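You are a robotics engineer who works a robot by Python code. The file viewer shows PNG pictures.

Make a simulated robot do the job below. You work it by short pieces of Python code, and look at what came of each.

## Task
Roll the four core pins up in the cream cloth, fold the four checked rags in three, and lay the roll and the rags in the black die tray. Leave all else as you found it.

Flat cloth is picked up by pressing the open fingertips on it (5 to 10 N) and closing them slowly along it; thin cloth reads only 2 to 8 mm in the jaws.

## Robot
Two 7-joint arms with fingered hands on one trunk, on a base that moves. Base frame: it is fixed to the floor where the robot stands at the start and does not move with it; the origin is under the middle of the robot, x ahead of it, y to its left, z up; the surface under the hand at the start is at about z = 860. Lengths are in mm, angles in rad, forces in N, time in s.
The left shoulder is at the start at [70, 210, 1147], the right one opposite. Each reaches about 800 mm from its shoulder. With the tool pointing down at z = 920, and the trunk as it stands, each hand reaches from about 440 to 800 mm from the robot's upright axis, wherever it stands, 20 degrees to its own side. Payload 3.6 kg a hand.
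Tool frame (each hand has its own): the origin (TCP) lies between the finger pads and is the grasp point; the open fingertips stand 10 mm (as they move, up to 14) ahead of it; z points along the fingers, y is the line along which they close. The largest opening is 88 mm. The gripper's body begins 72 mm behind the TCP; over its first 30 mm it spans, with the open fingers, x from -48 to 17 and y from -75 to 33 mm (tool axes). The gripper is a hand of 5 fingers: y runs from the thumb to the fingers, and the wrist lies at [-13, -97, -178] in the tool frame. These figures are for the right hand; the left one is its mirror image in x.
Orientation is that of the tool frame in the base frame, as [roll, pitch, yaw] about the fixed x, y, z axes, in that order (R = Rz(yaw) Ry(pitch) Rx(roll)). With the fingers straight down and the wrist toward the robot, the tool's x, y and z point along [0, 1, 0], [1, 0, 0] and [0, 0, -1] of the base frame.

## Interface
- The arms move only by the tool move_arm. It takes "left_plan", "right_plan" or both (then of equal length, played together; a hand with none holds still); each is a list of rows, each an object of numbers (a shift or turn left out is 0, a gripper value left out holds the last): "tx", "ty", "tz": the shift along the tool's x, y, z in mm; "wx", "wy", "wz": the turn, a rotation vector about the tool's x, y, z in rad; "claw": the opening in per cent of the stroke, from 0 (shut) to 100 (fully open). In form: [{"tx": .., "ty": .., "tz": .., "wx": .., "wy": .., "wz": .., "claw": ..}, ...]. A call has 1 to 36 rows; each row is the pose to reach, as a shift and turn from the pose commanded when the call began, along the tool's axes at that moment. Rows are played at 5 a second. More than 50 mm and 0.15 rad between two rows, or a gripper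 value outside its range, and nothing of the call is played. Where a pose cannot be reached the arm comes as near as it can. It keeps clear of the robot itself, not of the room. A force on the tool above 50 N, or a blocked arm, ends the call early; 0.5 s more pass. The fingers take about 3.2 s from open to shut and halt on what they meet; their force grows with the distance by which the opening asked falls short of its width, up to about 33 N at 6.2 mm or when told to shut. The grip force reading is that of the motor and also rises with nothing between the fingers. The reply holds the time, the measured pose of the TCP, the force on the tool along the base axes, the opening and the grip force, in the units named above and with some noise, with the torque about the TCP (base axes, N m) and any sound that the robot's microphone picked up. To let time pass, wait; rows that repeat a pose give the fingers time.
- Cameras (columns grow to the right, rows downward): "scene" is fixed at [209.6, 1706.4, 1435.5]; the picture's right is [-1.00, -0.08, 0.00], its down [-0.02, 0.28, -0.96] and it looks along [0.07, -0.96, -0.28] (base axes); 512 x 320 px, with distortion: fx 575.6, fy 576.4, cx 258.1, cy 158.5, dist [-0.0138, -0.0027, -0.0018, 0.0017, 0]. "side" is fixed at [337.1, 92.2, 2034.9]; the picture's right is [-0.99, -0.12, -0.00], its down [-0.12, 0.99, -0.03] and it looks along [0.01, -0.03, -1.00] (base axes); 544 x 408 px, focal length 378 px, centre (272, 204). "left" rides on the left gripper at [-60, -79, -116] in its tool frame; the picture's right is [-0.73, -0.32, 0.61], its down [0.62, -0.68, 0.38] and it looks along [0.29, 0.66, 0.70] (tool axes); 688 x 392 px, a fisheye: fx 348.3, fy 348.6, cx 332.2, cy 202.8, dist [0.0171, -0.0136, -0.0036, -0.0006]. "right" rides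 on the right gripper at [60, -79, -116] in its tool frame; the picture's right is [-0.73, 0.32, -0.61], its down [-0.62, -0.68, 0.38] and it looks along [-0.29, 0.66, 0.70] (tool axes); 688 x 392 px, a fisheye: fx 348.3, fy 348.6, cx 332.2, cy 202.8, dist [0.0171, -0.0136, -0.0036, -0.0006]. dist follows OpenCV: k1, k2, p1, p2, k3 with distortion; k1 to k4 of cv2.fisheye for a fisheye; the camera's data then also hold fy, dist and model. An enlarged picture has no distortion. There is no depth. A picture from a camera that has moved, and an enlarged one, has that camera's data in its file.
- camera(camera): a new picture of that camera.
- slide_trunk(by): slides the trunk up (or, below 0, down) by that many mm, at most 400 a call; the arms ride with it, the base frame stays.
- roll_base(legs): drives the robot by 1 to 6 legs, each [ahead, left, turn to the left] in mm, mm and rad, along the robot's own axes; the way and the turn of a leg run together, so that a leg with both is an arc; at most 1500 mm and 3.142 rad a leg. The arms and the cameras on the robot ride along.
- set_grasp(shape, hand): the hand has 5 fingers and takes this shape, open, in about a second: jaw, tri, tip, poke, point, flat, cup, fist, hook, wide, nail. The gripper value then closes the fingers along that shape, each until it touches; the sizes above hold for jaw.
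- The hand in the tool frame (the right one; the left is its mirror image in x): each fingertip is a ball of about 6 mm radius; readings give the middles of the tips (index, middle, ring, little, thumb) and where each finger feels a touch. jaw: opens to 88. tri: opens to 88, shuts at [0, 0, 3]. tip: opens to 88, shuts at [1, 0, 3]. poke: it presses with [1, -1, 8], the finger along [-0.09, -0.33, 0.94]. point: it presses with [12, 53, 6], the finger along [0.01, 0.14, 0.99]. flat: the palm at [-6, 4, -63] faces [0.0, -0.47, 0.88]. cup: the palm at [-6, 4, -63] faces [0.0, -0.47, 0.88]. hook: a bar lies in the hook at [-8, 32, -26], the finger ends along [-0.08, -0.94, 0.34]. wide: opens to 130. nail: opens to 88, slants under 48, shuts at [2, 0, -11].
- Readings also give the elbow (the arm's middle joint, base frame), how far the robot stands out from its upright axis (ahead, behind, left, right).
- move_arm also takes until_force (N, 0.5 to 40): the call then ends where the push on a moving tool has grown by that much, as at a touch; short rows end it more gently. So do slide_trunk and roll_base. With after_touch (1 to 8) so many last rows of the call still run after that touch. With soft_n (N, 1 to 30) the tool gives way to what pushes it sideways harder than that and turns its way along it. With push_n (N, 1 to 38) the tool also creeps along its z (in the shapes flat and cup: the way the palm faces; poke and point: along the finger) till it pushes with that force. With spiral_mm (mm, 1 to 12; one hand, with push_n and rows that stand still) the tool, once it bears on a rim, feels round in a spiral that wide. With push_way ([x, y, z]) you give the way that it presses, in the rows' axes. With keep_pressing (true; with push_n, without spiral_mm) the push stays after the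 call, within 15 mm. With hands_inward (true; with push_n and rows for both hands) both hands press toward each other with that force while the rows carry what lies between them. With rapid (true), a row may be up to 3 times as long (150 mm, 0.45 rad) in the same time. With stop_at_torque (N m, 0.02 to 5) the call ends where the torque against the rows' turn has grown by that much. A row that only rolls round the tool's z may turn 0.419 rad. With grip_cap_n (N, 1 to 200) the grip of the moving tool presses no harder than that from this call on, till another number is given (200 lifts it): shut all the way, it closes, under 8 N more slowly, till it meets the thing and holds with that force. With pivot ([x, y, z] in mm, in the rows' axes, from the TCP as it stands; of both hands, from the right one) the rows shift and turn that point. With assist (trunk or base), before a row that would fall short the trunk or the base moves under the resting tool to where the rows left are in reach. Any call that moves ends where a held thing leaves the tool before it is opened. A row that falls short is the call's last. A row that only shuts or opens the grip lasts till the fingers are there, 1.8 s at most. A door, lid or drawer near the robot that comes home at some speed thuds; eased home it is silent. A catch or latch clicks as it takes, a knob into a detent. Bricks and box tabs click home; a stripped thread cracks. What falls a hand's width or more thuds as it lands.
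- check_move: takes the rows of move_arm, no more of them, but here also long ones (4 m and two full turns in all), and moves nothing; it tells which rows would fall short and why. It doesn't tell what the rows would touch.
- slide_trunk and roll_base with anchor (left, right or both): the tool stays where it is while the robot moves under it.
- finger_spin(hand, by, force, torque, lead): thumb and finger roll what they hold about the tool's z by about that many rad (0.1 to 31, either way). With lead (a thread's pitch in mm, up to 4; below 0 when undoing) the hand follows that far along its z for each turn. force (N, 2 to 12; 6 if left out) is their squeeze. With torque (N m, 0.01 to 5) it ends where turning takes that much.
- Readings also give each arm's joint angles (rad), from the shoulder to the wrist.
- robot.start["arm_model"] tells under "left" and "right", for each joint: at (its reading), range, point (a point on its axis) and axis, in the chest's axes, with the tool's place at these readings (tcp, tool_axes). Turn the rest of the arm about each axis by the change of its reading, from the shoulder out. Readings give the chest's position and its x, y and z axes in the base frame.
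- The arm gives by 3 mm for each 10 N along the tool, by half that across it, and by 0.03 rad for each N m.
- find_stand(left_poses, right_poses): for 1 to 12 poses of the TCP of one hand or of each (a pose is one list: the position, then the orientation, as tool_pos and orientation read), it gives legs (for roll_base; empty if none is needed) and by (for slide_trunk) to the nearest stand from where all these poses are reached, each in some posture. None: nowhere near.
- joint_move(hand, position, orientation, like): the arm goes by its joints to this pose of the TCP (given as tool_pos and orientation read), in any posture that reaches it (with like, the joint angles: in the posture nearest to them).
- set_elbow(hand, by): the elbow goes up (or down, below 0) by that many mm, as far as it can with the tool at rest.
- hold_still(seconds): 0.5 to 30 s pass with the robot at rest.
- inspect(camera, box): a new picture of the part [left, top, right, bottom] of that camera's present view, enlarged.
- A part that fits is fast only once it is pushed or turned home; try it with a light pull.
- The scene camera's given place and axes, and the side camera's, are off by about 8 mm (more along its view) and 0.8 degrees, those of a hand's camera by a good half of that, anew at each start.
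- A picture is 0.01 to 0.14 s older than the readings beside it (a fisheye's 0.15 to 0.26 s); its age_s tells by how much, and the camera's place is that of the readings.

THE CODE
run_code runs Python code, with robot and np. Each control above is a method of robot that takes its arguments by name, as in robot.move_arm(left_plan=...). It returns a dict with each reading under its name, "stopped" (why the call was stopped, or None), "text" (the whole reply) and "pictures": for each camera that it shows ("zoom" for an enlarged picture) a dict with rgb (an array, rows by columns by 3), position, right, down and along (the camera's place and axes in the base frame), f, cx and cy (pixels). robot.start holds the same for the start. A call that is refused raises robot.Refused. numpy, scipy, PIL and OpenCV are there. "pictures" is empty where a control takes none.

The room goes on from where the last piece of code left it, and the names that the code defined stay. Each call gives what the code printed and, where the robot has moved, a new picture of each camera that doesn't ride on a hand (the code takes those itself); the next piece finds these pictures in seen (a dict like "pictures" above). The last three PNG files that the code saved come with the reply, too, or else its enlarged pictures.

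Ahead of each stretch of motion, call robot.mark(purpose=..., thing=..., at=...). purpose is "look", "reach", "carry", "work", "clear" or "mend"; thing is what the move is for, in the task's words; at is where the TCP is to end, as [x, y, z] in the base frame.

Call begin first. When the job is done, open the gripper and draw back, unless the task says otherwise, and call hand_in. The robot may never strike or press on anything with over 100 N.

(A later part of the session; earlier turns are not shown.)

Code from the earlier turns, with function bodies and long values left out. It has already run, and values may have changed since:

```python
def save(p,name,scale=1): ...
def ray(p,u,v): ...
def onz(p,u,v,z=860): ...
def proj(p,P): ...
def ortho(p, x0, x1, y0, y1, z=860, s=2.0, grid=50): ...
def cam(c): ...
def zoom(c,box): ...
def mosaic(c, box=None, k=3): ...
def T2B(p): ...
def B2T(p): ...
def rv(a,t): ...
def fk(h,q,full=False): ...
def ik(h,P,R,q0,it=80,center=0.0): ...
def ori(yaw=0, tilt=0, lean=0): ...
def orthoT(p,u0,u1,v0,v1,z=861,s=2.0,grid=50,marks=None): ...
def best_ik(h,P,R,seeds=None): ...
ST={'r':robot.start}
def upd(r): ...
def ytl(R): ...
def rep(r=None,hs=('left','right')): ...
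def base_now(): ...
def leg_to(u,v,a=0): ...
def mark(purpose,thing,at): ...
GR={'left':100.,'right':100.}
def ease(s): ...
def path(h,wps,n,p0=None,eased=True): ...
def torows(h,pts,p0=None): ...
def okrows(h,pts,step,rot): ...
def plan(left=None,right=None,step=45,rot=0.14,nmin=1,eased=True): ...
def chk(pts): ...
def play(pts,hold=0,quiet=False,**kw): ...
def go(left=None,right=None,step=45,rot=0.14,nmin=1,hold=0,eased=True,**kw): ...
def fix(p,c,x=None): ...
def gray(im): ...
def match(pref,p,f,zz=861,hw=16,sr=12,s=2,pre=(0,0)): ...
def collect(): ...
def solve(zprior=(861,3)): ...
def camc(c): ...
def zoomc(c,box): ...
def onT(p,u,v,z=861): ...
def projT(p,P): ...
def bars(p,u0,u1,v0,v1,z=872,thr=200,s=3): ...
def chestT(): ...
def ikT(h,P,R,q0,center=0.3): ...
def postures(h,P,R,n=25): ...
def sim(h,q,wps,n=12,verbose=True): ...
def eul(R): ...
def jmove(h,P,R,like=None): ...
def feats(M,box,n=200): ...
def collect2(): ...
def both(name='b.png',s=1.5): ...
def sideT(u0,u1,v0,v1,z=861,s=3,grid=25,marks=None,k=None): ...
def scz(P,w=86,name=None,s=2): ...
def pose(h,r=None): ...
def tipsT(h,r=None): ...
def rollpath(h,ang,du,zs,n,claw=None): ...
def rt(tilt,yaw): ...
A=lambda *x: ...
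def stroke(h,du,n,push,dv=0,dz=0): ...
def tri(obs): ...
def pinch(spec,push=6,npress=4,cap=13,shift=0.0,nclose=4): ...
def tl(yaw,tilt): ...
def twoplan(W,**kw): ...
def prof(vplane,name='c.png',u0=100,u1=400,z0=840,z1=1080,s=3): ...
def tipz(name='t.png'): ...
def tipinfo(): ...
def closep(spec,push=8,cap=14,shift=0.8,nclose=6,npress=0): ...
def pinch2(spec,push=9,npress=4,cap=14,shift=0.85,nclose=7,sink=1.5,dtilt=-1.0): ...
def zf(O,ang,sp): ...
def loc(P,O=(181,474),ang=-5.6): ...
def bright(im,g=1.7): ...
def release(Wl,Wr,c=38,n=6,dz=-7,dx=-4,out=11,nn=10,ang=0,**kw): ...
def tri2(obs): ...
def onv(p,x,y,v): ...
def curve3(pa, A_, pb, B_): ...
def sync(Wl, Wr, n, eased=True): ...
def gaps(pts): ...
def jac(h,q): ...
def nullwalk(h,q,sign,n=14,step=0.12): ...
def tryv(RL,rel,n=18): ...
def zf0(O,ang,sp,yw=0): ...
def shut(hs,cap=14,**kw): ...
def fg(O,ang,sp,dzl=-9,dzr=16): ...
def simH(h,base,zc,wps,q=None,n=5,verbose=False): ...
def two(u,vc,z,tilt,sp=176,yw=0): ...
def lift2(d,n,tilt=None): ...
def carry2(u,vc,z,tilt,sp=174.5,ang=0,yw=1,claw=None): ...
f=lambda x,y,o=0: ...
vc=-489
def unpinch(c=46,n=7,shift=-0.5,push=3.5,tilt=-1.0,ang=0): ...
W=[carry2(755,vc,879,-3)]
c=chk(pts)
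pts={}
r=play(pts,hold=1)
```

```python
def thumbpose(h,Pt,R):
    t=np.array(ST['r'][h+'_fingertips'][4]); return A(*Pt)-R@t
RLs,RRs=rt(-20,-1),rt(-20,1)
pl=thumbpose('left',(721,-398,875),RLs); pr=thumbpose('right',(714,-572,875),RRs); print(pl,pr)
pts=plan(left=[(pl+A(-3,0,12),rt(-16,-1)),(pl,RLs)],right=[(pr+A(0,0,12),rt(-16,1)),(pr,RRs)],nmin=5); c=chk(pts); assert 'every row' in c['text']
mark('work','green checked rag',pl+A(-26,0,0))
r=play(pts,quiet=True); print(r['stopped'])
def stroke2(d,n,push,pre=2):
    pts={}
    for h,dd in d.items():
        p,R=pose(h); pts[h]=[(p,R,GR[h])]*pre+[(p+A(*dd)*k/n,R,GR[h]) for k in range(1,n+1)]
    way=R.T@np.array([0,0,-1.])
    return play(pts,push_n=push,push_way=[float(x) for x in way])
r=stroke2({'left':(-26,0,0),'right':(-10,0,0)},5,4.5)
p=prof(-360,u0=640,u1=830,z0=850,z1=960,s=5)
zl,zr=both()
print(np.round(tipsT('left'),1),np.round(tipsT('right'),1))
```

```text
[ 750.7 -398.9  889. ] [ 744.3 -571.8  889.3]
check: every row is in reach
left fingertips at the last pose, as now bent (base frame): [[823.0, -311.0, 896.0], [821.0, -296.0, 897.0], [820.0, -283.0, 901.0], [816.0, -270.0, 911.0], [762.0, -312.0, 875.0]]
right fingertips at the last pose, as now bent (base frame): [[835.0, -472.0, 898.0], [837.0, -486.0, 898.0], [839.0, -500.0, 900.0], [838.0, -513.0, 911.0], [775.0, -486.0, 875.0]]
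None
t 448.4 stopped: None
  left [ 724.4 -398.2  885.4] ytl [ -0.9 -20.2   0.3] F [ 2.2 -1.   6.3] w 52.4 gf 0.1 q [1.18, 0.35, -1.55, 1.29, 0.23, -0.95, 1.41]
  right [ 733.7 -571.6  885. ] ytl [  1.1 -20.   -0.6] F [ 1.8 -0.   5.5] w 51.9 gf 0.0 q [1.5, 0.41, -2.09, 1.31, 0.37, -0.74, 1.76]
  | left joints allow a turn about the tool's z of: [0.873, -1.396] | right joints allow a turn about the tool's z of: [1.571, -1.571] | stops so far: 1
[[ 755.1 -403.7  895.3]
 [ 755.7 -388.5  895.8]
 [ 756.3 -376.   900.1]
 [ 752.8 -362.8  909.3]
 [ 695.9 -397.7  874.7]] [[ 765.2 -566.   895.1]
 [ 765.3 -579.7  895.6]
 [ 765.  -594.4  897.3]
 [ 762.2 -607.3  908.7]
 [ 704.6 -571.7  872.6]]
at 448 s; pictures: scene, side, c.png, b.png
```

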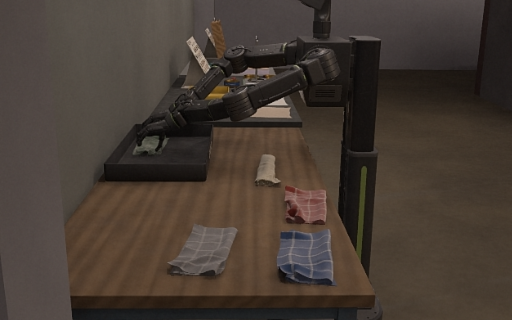

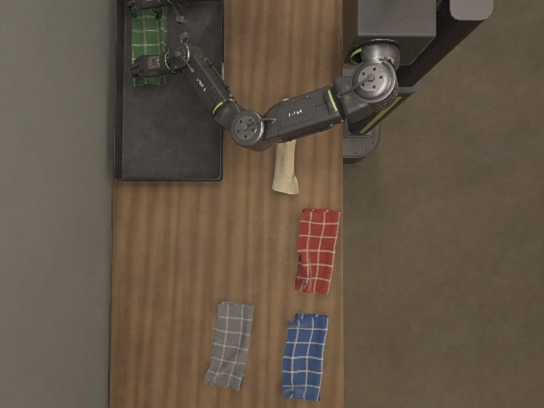

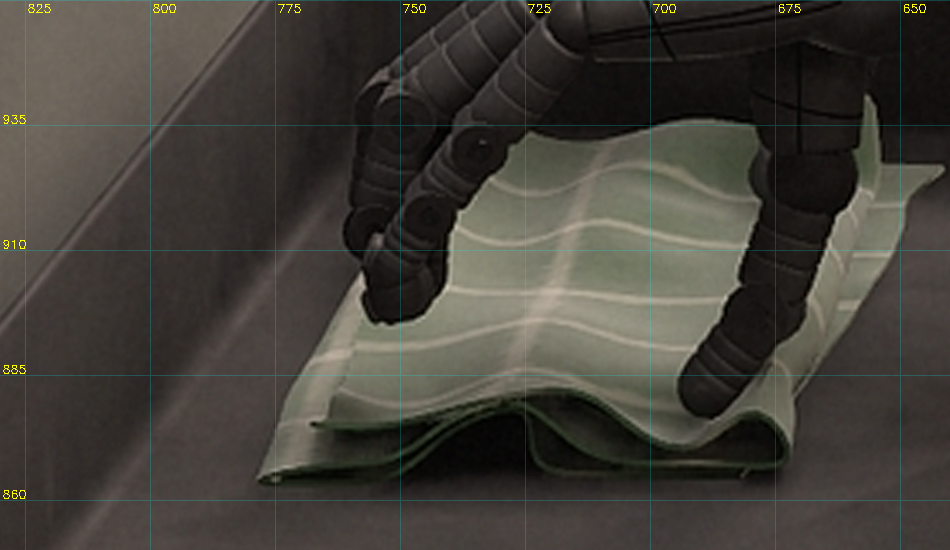

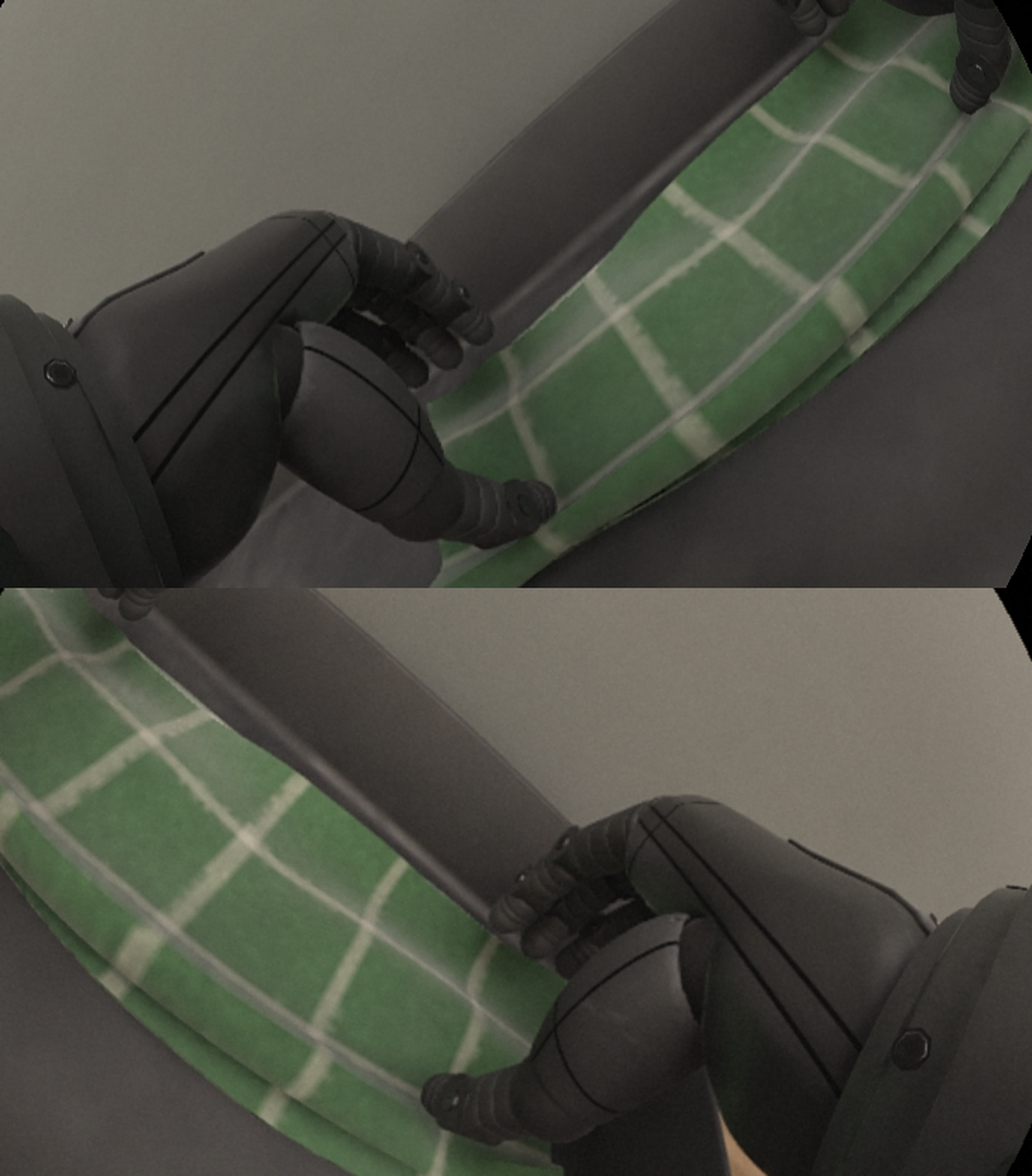

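```python
pts={}
for h,yw,du in (('left',-1,19),('right',1,16)):
    p,R=pose(h); Pt=tipsT(h)[4].copy(); Pt[2]=873
    rows=[]
    for k in range(1,5):
        c_=60-16*min(1,k/3); Rk=rt(-20+19.3*k/4,yw); t=A(0,-(7+0.43*c_),2.5)
        rows.append((Pt-Rk@t,Rk,c_))
    pts[h]=rows
    print(np.round([r_[0] for r_ in rows]))
mark('work','green checked rag',pts['right'][-1][0]+A(16,0,0))
r=play(pts)
r=stroke2({'left':(19,0,0),'right':(16,0,0)},4,4.5,pre=1)
p=prof(-360,u0=640,u1=830,z0=850,z1=960,s=5)
zl,zr=both()
print(np.round(tipsT('left'),1),np.round(tipsT('right'),1))
```

```text
[[ 725. -398.  883.]
 [ 723. -398.  881.]
 [ 721. -398.  878.]
 [ 722. -398.  876.]]
[[ 733. -571.  883.]
 [ 732. -571.  881.]
 [ 730. -571.  878.]
 [ 730. -571.  876.]]
t 450.0 stopped: None
  left [ 722.  -398.6  875.4] ytl [-1.3 -0.7  0.1] F [0.5 0.2 5. ] w 37.5 gf 0.1 q [1.25, 0.25, -1.5, 1.04, 0.76, -0.98, 1.0]
  right [ 730.3 -571.4  876.9] ytl [ 1.  -0.7  0.2] F [0.7 0.2 1.5] w 39.1 gf 0.1 q [1.55, 0.3, -2.11, 1.07, 1.16, -0.66, 1.14]
  | left joints allow a turn about the tool's z of: [1.047, -0.873] | right joints allow a turn about the tool's z of: [1.047, -0.349] | stops so far: 1
t 451.9 stopped: None
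  left [ 740.5 -398.6  876.5] ytl [-1.3 -0.8  0.1] F [-0.3 -0.4  2.1] w 25.5 gf 2.1 q [1.26, 0.18, -1.49, 0.88, 0.8, -0.93, 0.91]
  right [ 746.5 -571.5  874. ] ytl [ 1.  -0.6  0.2] F [-1.4  0.2  6. ] w 38.2 gf 0.0 q [1.51, 0.26, -2.08, 0.93, 1.25, -0.64, 1.0]
  | left joints allow a turn about the tool's z of: [0.698, -0.698] | right joints allow a turn about the tool's z of: [0.873, -0.175] | stops so far: 1
[[ 756.3 -404.2  874.1]
 [ 759.  -389.3  873.6]
 [ 756.1 -376.4  874.6]
 [ 757.8 -363.5  886.4]
 [ 726.8 -399.3  875.7]] [[ 770.8 -565.7  874.1]
 [ 771.6 -580.3  874.1]
 [ 772.5 -594.4  874.7]
 [ 774.4 -606.   886.7]
 [ 720.5 -572.   873. ]]
at 452 s; pictures: scene, side, c.png, b.png
```

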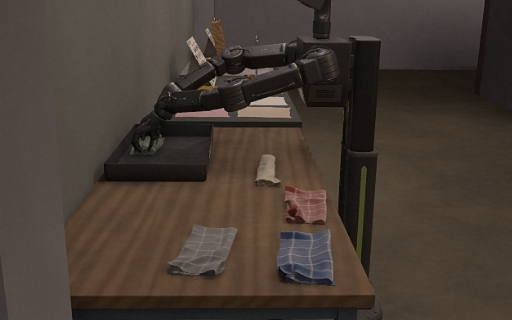

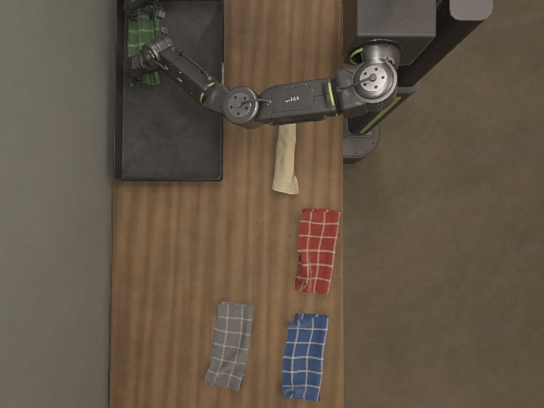

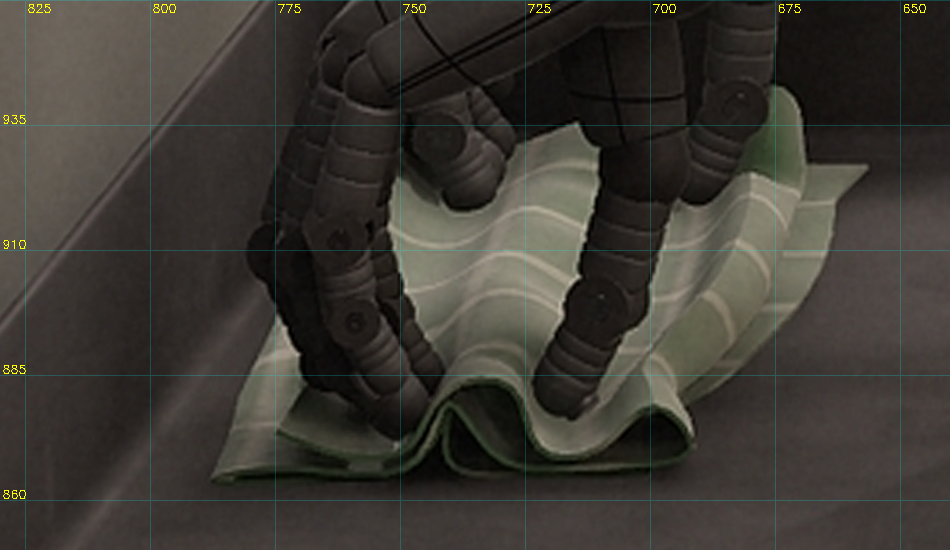

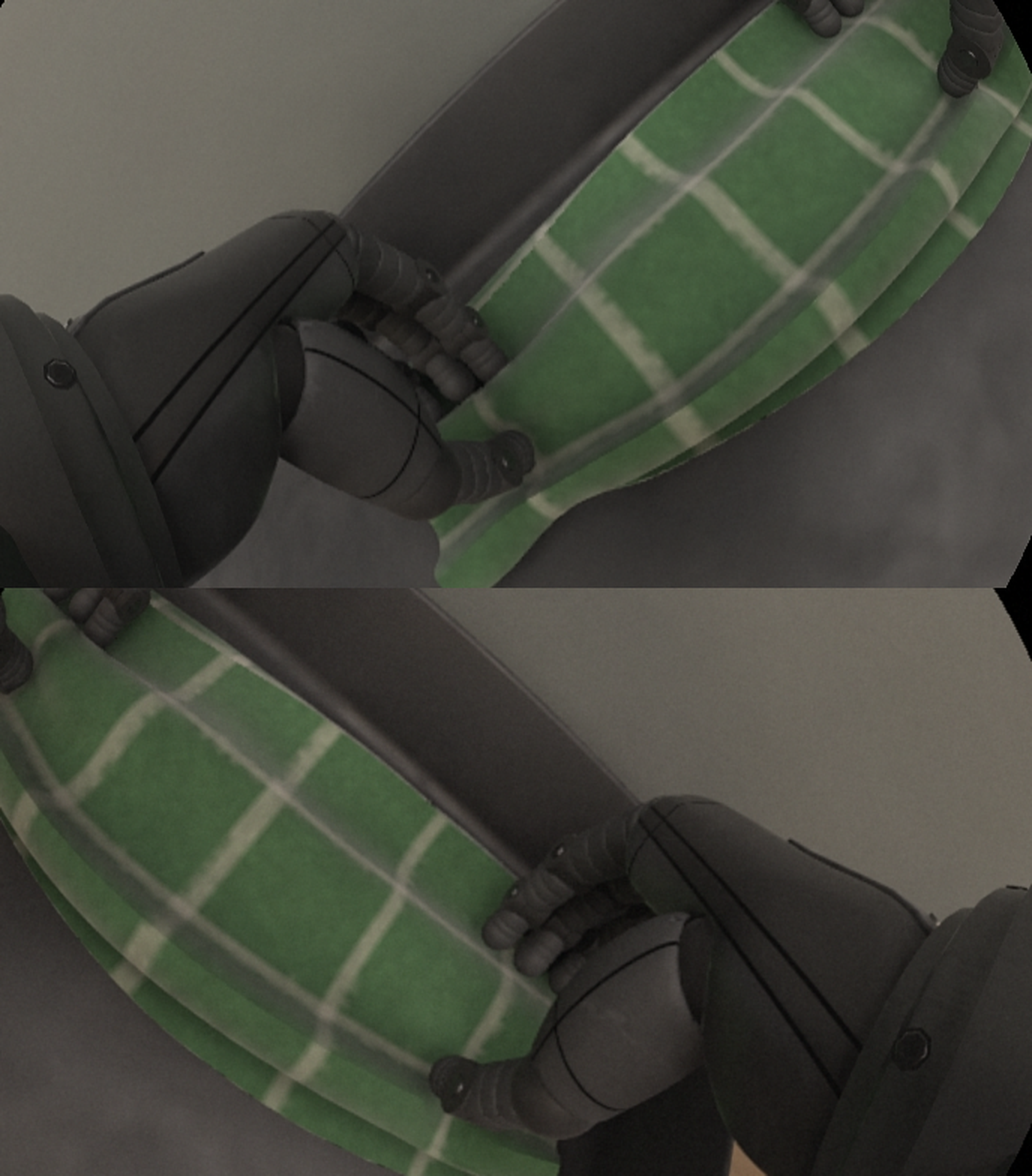

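```python
p,R=pose('left'); R2=rt(-2.2,-1)
rows=[(p,R2,44)]+[(p+A(-11,0,0)*k/5,R2,44+14*k/5) for k in range(1,6)]
mark('mend','green checked rag',rows[-1][0])
r=play({'left':rows},hold=1,push_n=6.5)
p=prof(-360,u0=640,u1=830,z0=850,z1=960,s=5)
zl,zr=both()
print(np.round(tipsT('left'),1))
```

```text
t 454.2 stopped: None
  left [ 728.9 -398.4  877.5] ytl [-0.9 -1.9  0.1] F [-0.5 -0.3  2.4] w 42.1 gf 9.1 q [1.25, 0.23, -1.5, 1.0, 0.73, -0.96, 1.0]
  | left joints allow a turn about the tool's z of: [1.047, -0.873] | stops so far: 1
[[ 752.9 -403.3  875.5]
 [ 756.4 -389.9  875.8]
 [ 755.3 -376.3  878.4]
 [ 756.6 -362.4  888.3]
 [ 703.2 -399.3  874.8]]
at 455 s; pictures: scene, side, c.png, b.png
```

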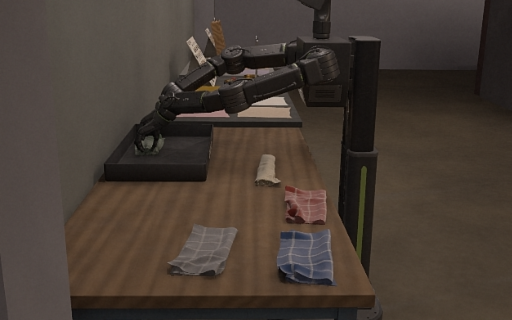

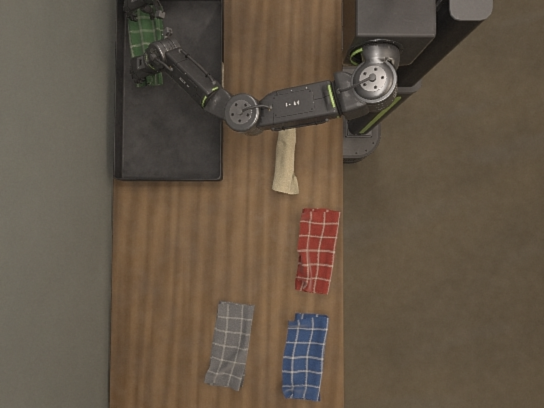

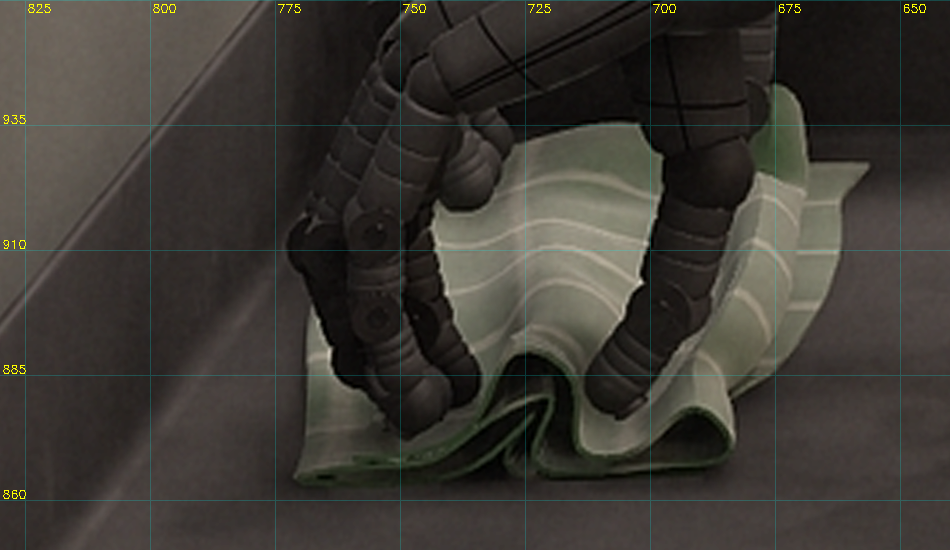

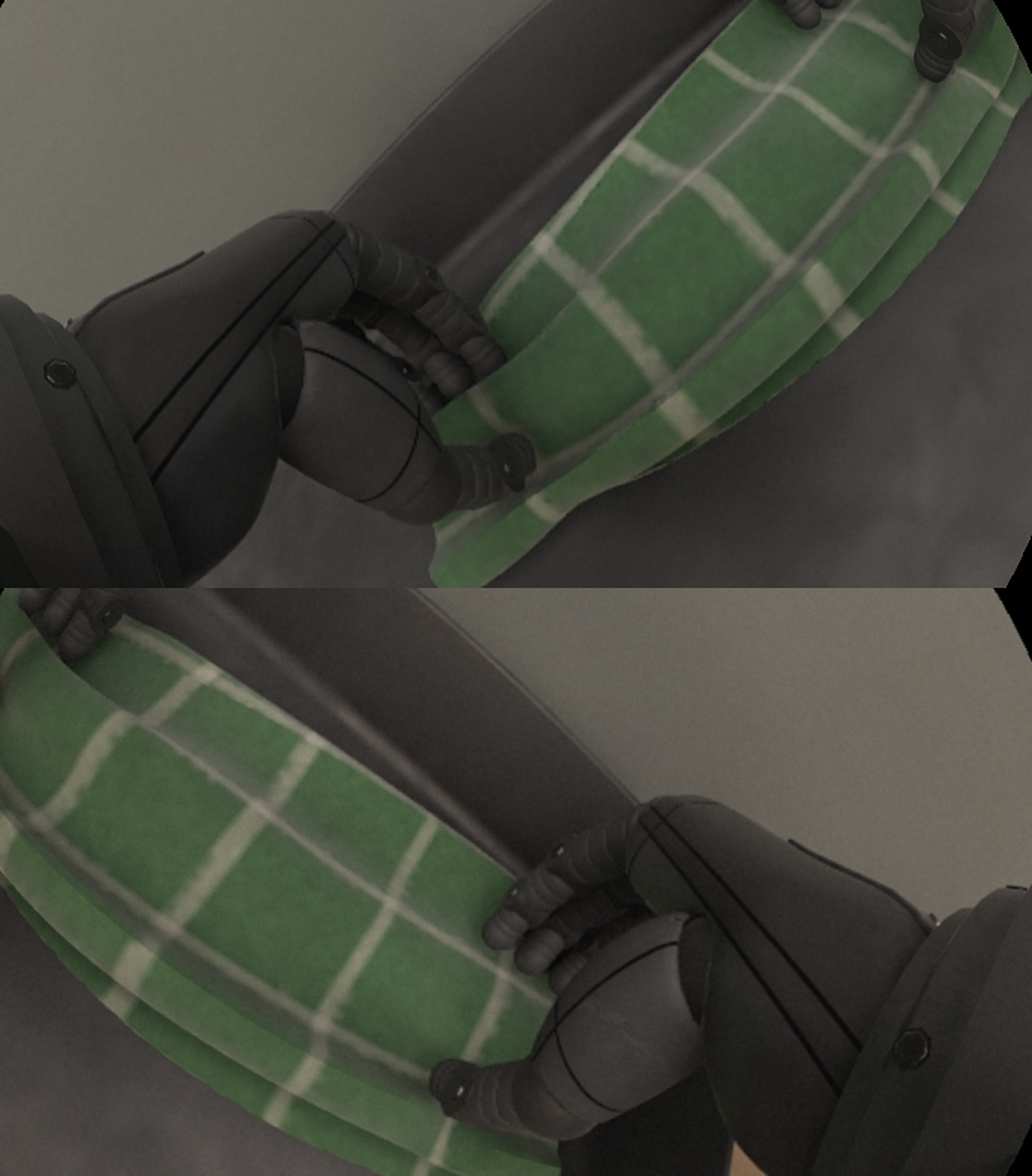

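```python
p,R=pose('left'); R8=rt(8,-1)
Lr=[(p+A(0,0,5),R,62),(p+A(-1,0,13),R,68),(p+A(-3,0,21),rt(0,-1),76)]
GR['left']=76; Lr+=path('left',[(A(712,-396,899),rt(6,-1),95),(A(704,-395,893),R8,100),(A(704,-395,884),R8,100)],6,p0=(Lr[-1][0],Lr[-1][1])); GR['left']=58
p,R=pose('right')
Rr=[(p+A(0,0,5),R,46),(p+A(-1,0,13),R,48)]; GR['right']=48; Rr+=path('right',[(p+A(-4,0,30),R,50),(A(715,-570,935),rt(-5,1),50)],7,p0=(Rr[-1][0],R)); GR['right']=44
pts={'left':Lr,'right':Rr}
c=chk({'left':Lr+[(A(730,-395,882),R8,100)]}); assert 'every row' in c['text']
mark('mend','green checked rag',A(730,-395,882))
r=play(pts,hold=1)
p=prof(-360,u0=640,u1=830,z0=850,z1=960,s=5)
zl,zr=both()
print(np.round(tipsT('left'),1))
```

```text
check: every row is in reach
left fingertips at the last pose, as now bent (base frame): [[789.0, -311.0, 875.0], [788.0, -297.0, 875.0], [783.0, -283.0, 878.0], [785.0, -270.0, 888.0], [755.0, -310.0, 882.0]]
t 457.4 stopped: None
  left [ 705.3 -394.8  881.9] ytl [-1.2  7.5 -0.1] F [-1.3  0.2  4.4] w 87.1 gf 0.0 q [1.26, 0.24, -1.45, 1.01, 0.9, -1.09, 0.88]
  right [ 714.7 -570.4  935.4] ytl [ 1.1 -5.  -0. ] F [ 0.2 -0.2  0.3] w 43.9 gf 0.1 q [1.69, 0.41, -2.11, 1.33, 1.0, -0.75, 1.32]
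  | left joints allow a turn about the tool's z of: [1.047, -0.873] | right joints allow a turn about the tool's z of: [1.396, -0.349] | stops so far: 1
[[ 752.6 -400.4  874.3]
 [ 753.5 -386.9  874.2]
 [ 755.2 -373.1  877. ]
 [ 753.7 -359.1  892.8]
 [ 656.1 -394.1  889.5]]
at 457 s; pictures: scene, side, c.png, b.png
```

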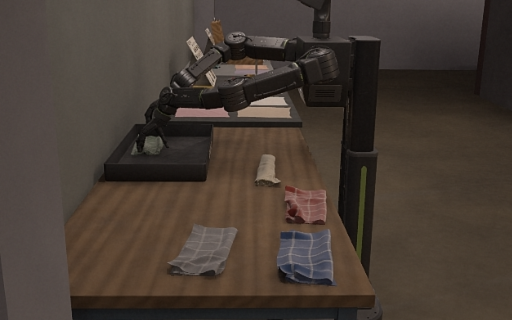

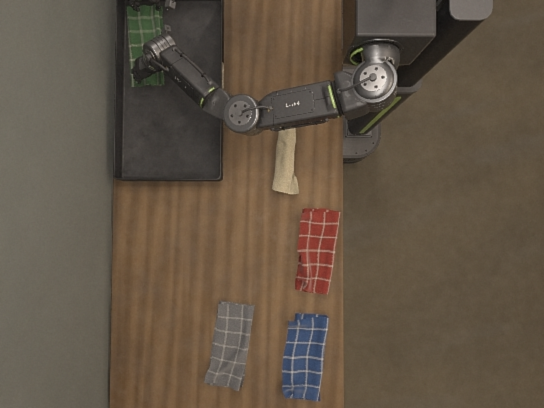

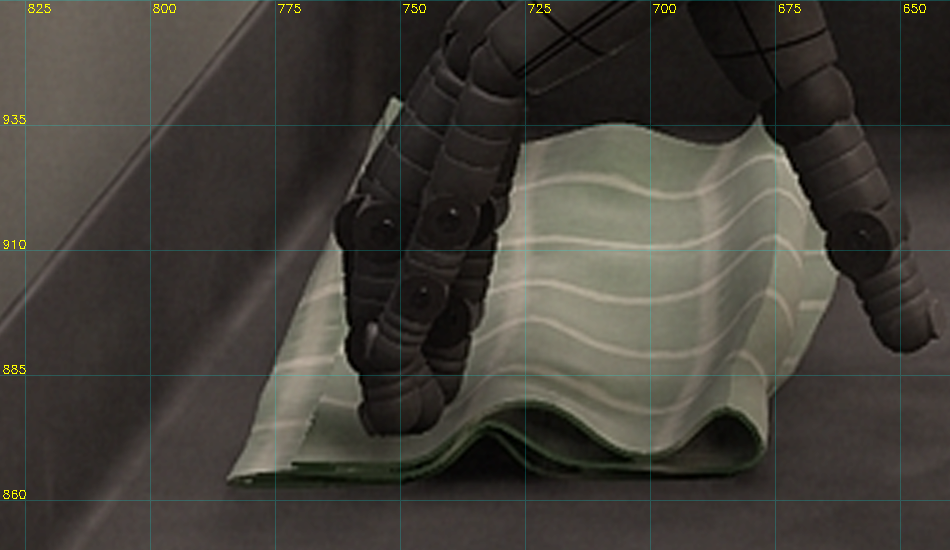

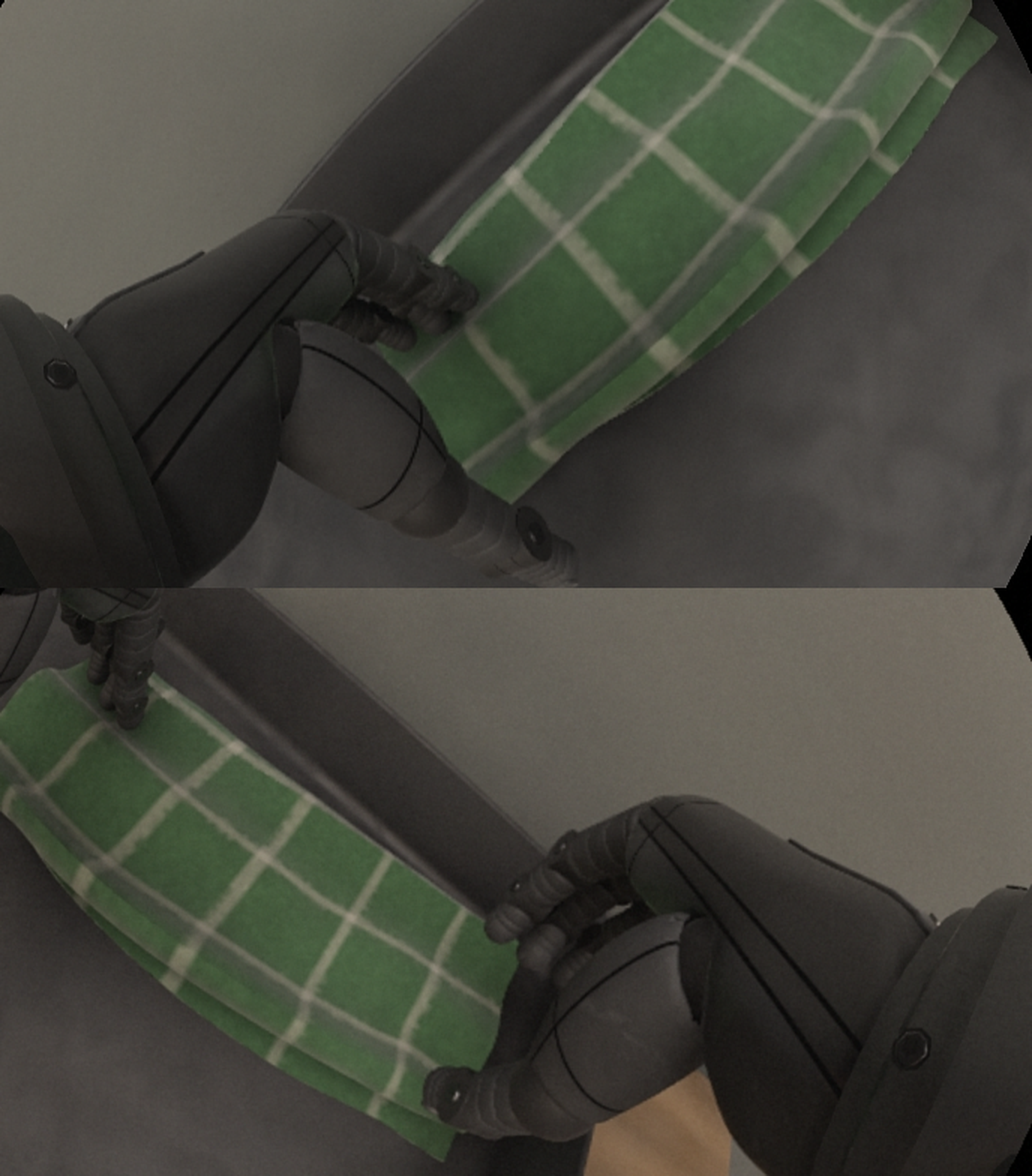

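```python
p,R=pose('left')
rows=[(p+A(17*k/4,0,0.6),R,100) for k in range(1,5)]
rows+=[(p+A(17,0,8),R,100)]
GR['left']=100; rows+=path('left',[(p+A(14,0,28),rt(5,-1),100),(A(700,-396,940),rt(-5,-1),90)],4,p0=(rows[-1][0],R))
mark('mend','green checked rag',p+A(17,0,0))
r=play({'left':rows})
p=prof(-360,u0=640,u1=830,z0=850,z1=960,s=5)
zl,zr=both()
```

```text
t 459.6 stopped: None
  left [ 700.2 -395.4  940.4] ytl [-0.9 -4.6 -0.1] F [ 0.4  0.2 -0.3] w 81.0 gf 0.0 q [1.32, 0.38, -1.48, 1.36, 0.7, -1.13, 1.13]
  | left joints allow a turn about the tool's z of: [1.571, -1.222] | stops so far: 1
at 460 s; pictures: scene, side, c.png, b.png
```

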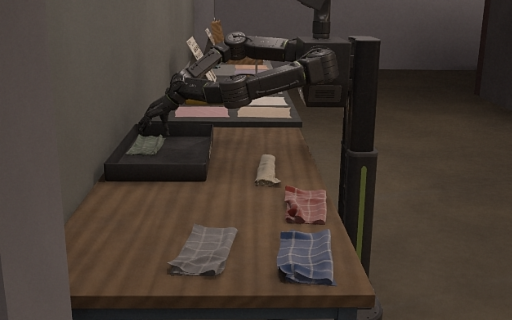

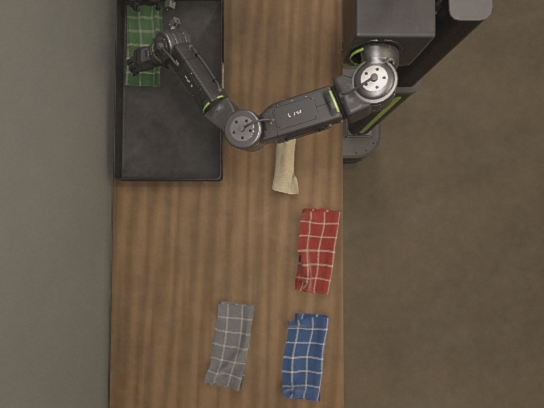

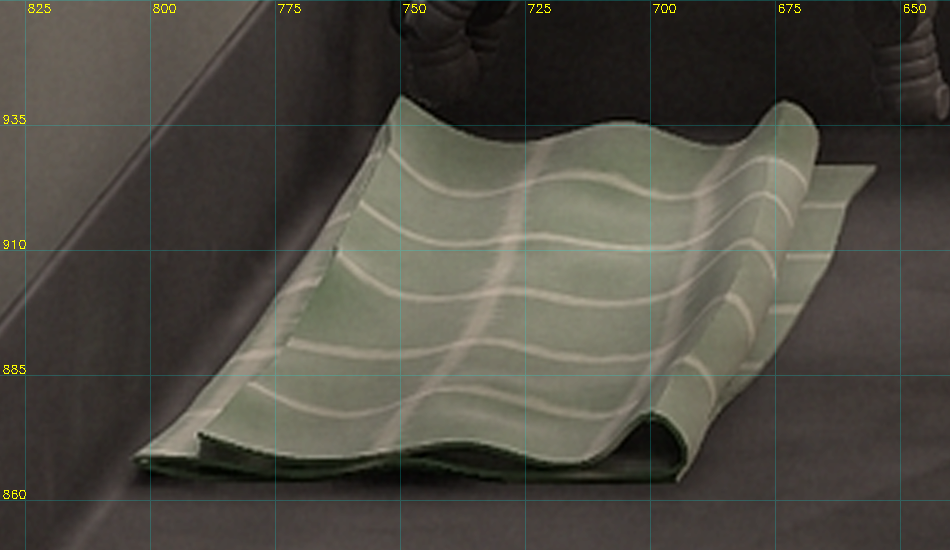

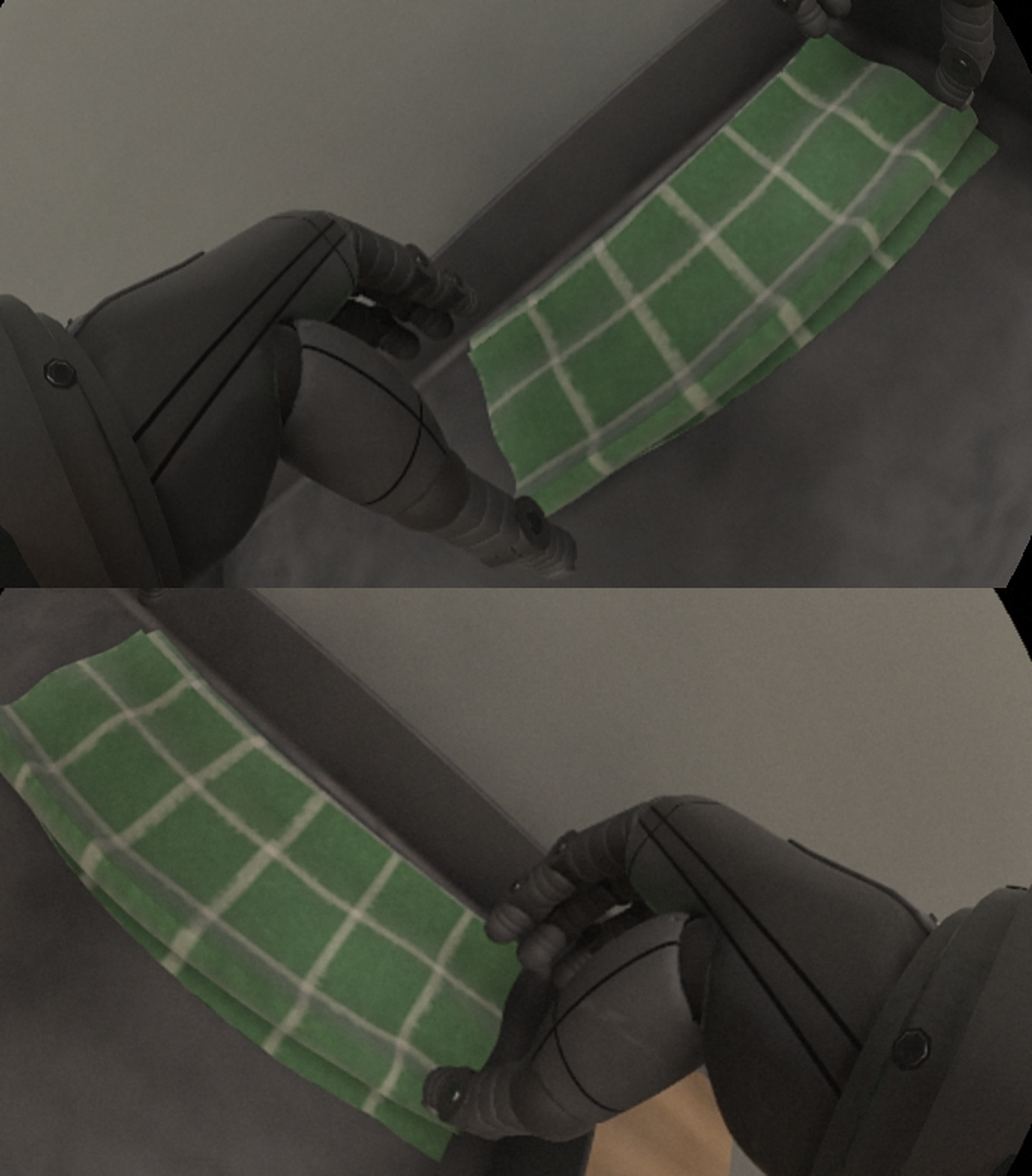

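```python
save(bright(sideT(370,570,280,610,865,4,25),1.3),'a.png')
save(bright(sideT(110,330,0,330,865,4,25),1.3),'b.png')
save(bright(sideT(140,330,315,635,865,4,25),1.3),'c.png')
```

```text
at 460 s; pictures: a.png, b.png, c.png
```

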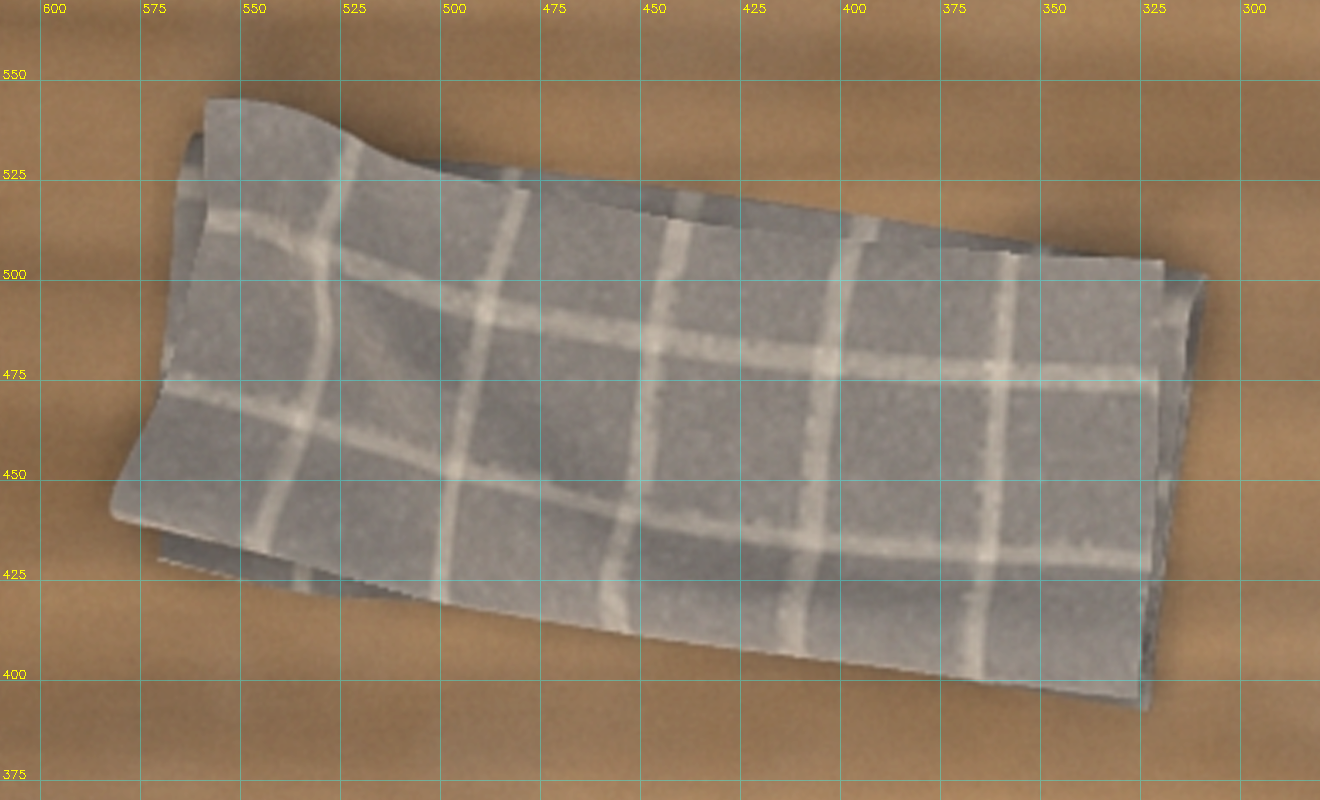

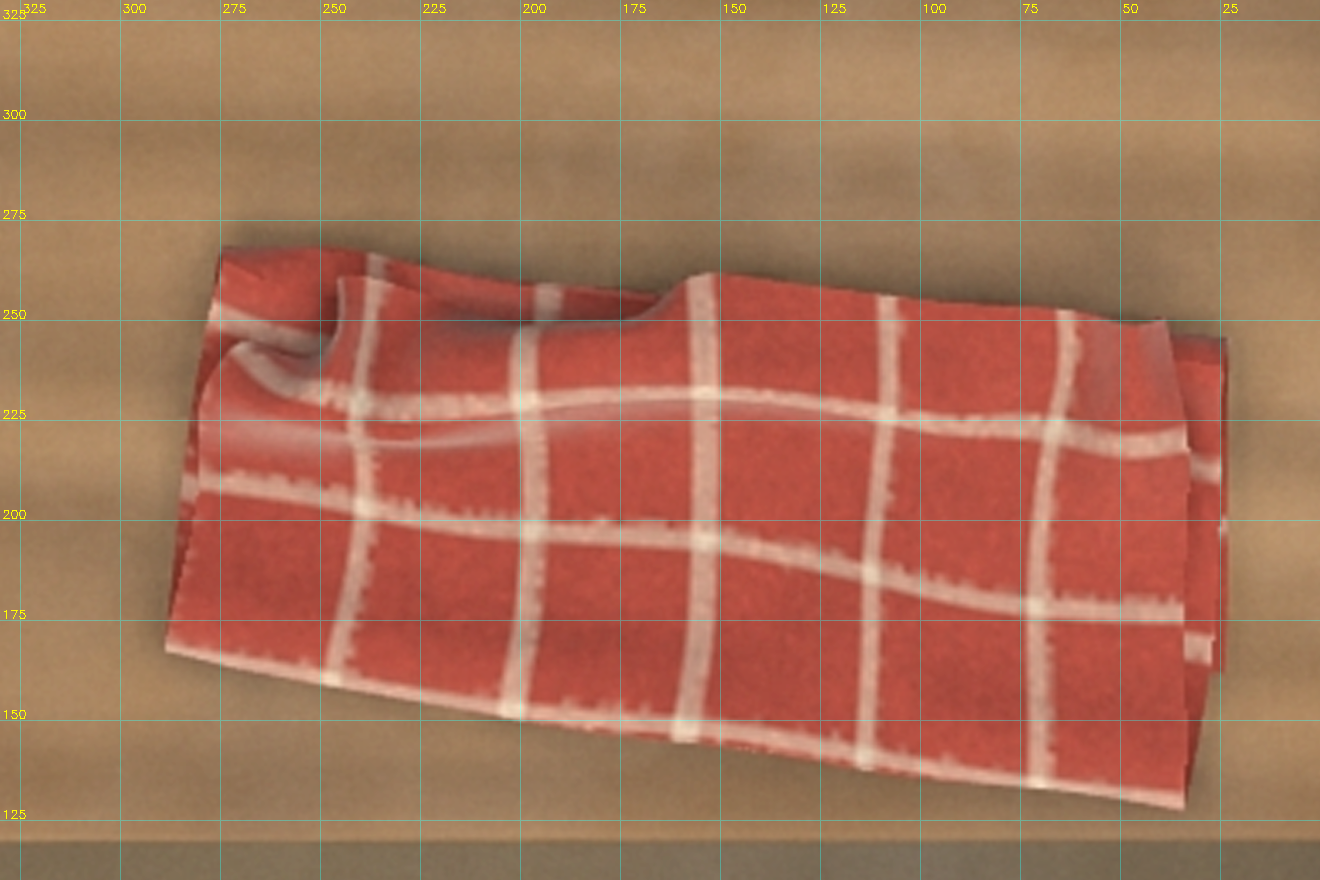

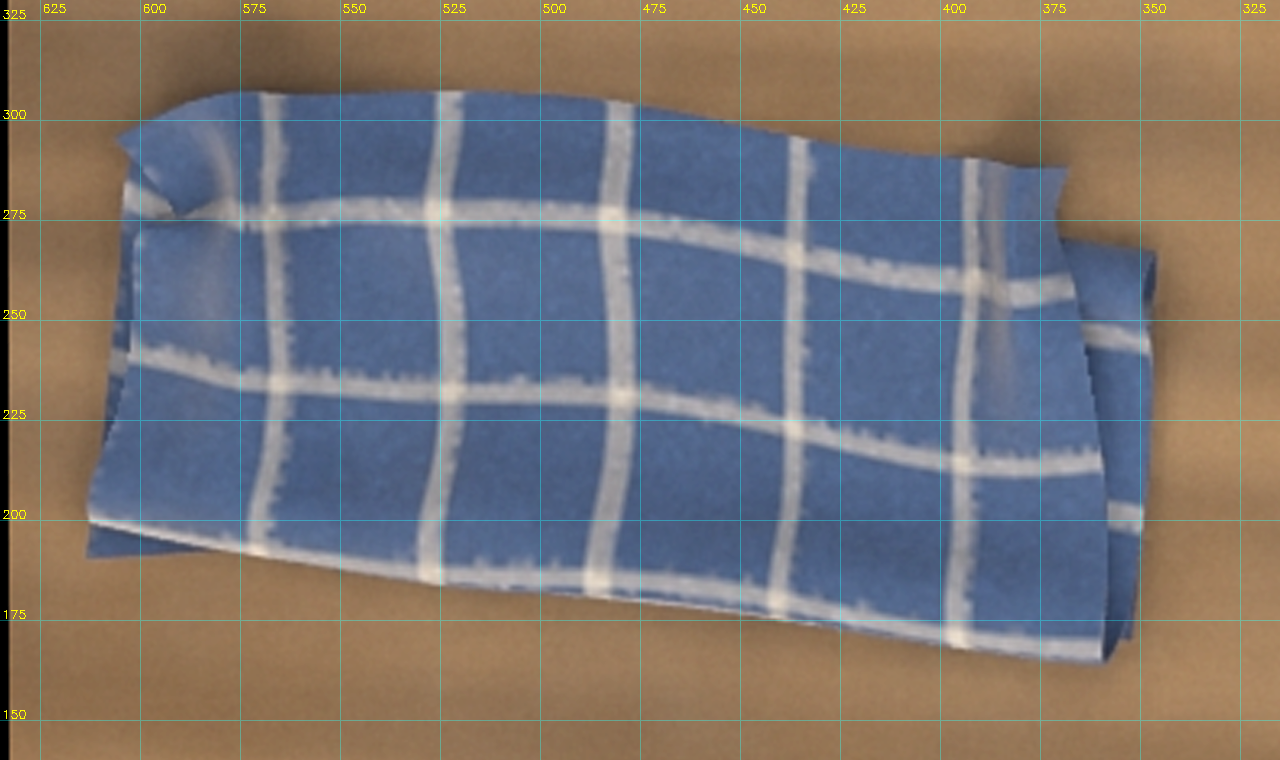

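```python
def edgeframe(O,ang,sp=174.5,yw=1):
    Rz=rv([0,0,1],np.radians(ang))
    def f(x,z,tilt,claw=None,xl=0,xr=0):
        return ((A(O[0],O[1],z)+Rz@A(x+xl,sp/2,0),Rz@rt(tilt,-yw),claw),(A(O[0],O[1],z)+Rz@A(x+xr,-sp/2,0),Rz@rt(tilt,yw),claw))
    return f
G=edgeframe((520,436),-7.8)
for base in ((-25,310,0),(-60,320,0),(-100,420,0),(-110,450,-4)):
    Ws=[G(-41,960,-5),G(-41,873,-1),G(-22,870,-2),G(-25,930,-6),G(-10,975,-14)]
    print(base,[ (h[0],[(float(a),b,c_) for a,b,c_ in simH(h,base,1206,[w[i] for w in Ws])]) for i,h in enumerate(('left','right'))])
for base in ((40,-208,0),(40,-150,0),(45,-120,0)):
    Ws=[carry2(620,-208,975,-15),carry2(752,-208,902,-20),carry2(745,-208,880,-5),carry2(745,-208,880,8)]
    print(base,[ (h[0],[(float(a),b,c_) for a,b,c_ in simH(h,base,1206,[w[i] for w in Ws])]) for i,h in enumerate(('left','right'))])
```

```text
(-25, 310, 0) [('l', [(0.0, 0.41, 2.1), (0.0, 0.44, 1.95), (0.0, 0.51, 1.88), (0.0, 0.44, 2.02), (0.0, 0.44, 2.07)]), ('r', [(0.0, 0.21, 1.84), (0.0, 0.21, 1.7), (0.0, 0.2, 1.63), (0.0, 0.19, 1.76), (0.0, 0.17, 1.81)])]
(-60, 320, 0) [('l', [(0.0, 0.46, 1.96), (0.0, 0.47, 1.81), (0.0, 0.53, 1.73), (0.0, 0.46, 1.87), (0.0, 0.47, 1.93)]), ('r', [(0.0, 0.22, 1.74), (0.0, 0.24, 1.59), (0.0, 0.24, 1.52), (0.0, 0.21, 1.66), (0.0, 0.19, 1.71)])]
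(-100, 420, 0) [('l', [(0.0, 0.4, 1.76), (0.0, 0.42, 1.6), (0.0, 0.47, 1.51), (0.0, 0.41, 1.67), (0.0, 0.41, 1.73)]), ('r', [(0.0, 0.24, 1.79), (0.0, 0.26, 1.64), (0.0, 0.3, 1.56), (0.0, 0.25, 1.71), (0.0, 0.22, 1.77)])]
(-110, 450, -4) [('l', [(0.0, 0.38, 1.76), (0.0, 0.4, 1.6), (0.0, 0.45, 1.51), (0.0, 0.39, 1.66), (0.0, 0.39, 1.73)]), ('r', [(0.0, 0.27, 1.72), (0.0, 0.3, 1.56), (0.0, 0.34, 1.48), (0.0, 0.28, 1.63), (0.0, 0.26, 1.69)])]
(40, -208, 0) [('l', [(0.0, 0.24, 1.9), (0.0, 0.3, 1.18), (0.0, 0.55, 0.96), (0.0, 0.46, 0.57)]), ('r', [(0.0, 0.23, 1.9), (0.0, 0.3, 1.17), (0.0, 0.55, 0.96), (0.0, 0.46, 0.57)])]
(40, -150, 0) [('l', [(0.0, 0.22, 1.81), (0.0, 0.28, 1.06), (0.0, 0.51, 0.83), (3.2, 0.15, 0.18)]), ('r', [(0.0, 0.29, 1.95), (0.0, 0.35, 1.23), (0.0, 0.59, 1.03), (0.0, 0.47, 0.69)])]
(45, -120, 0) [('l', [(0.0, 0.21, 1.77), (0.0, 0.27, 1.02), (0.0, 0.43, 0.77), (11.3, 0.17, 0.36)]), ('r', [(0.0, 0.32, 1.99), (0.0, 0.39, 1.28), (0.0, 0.6, 1.09), (0.0, 0.47, 0.77)])]
at 460 s; pictures: none, as the robot has not moved
```

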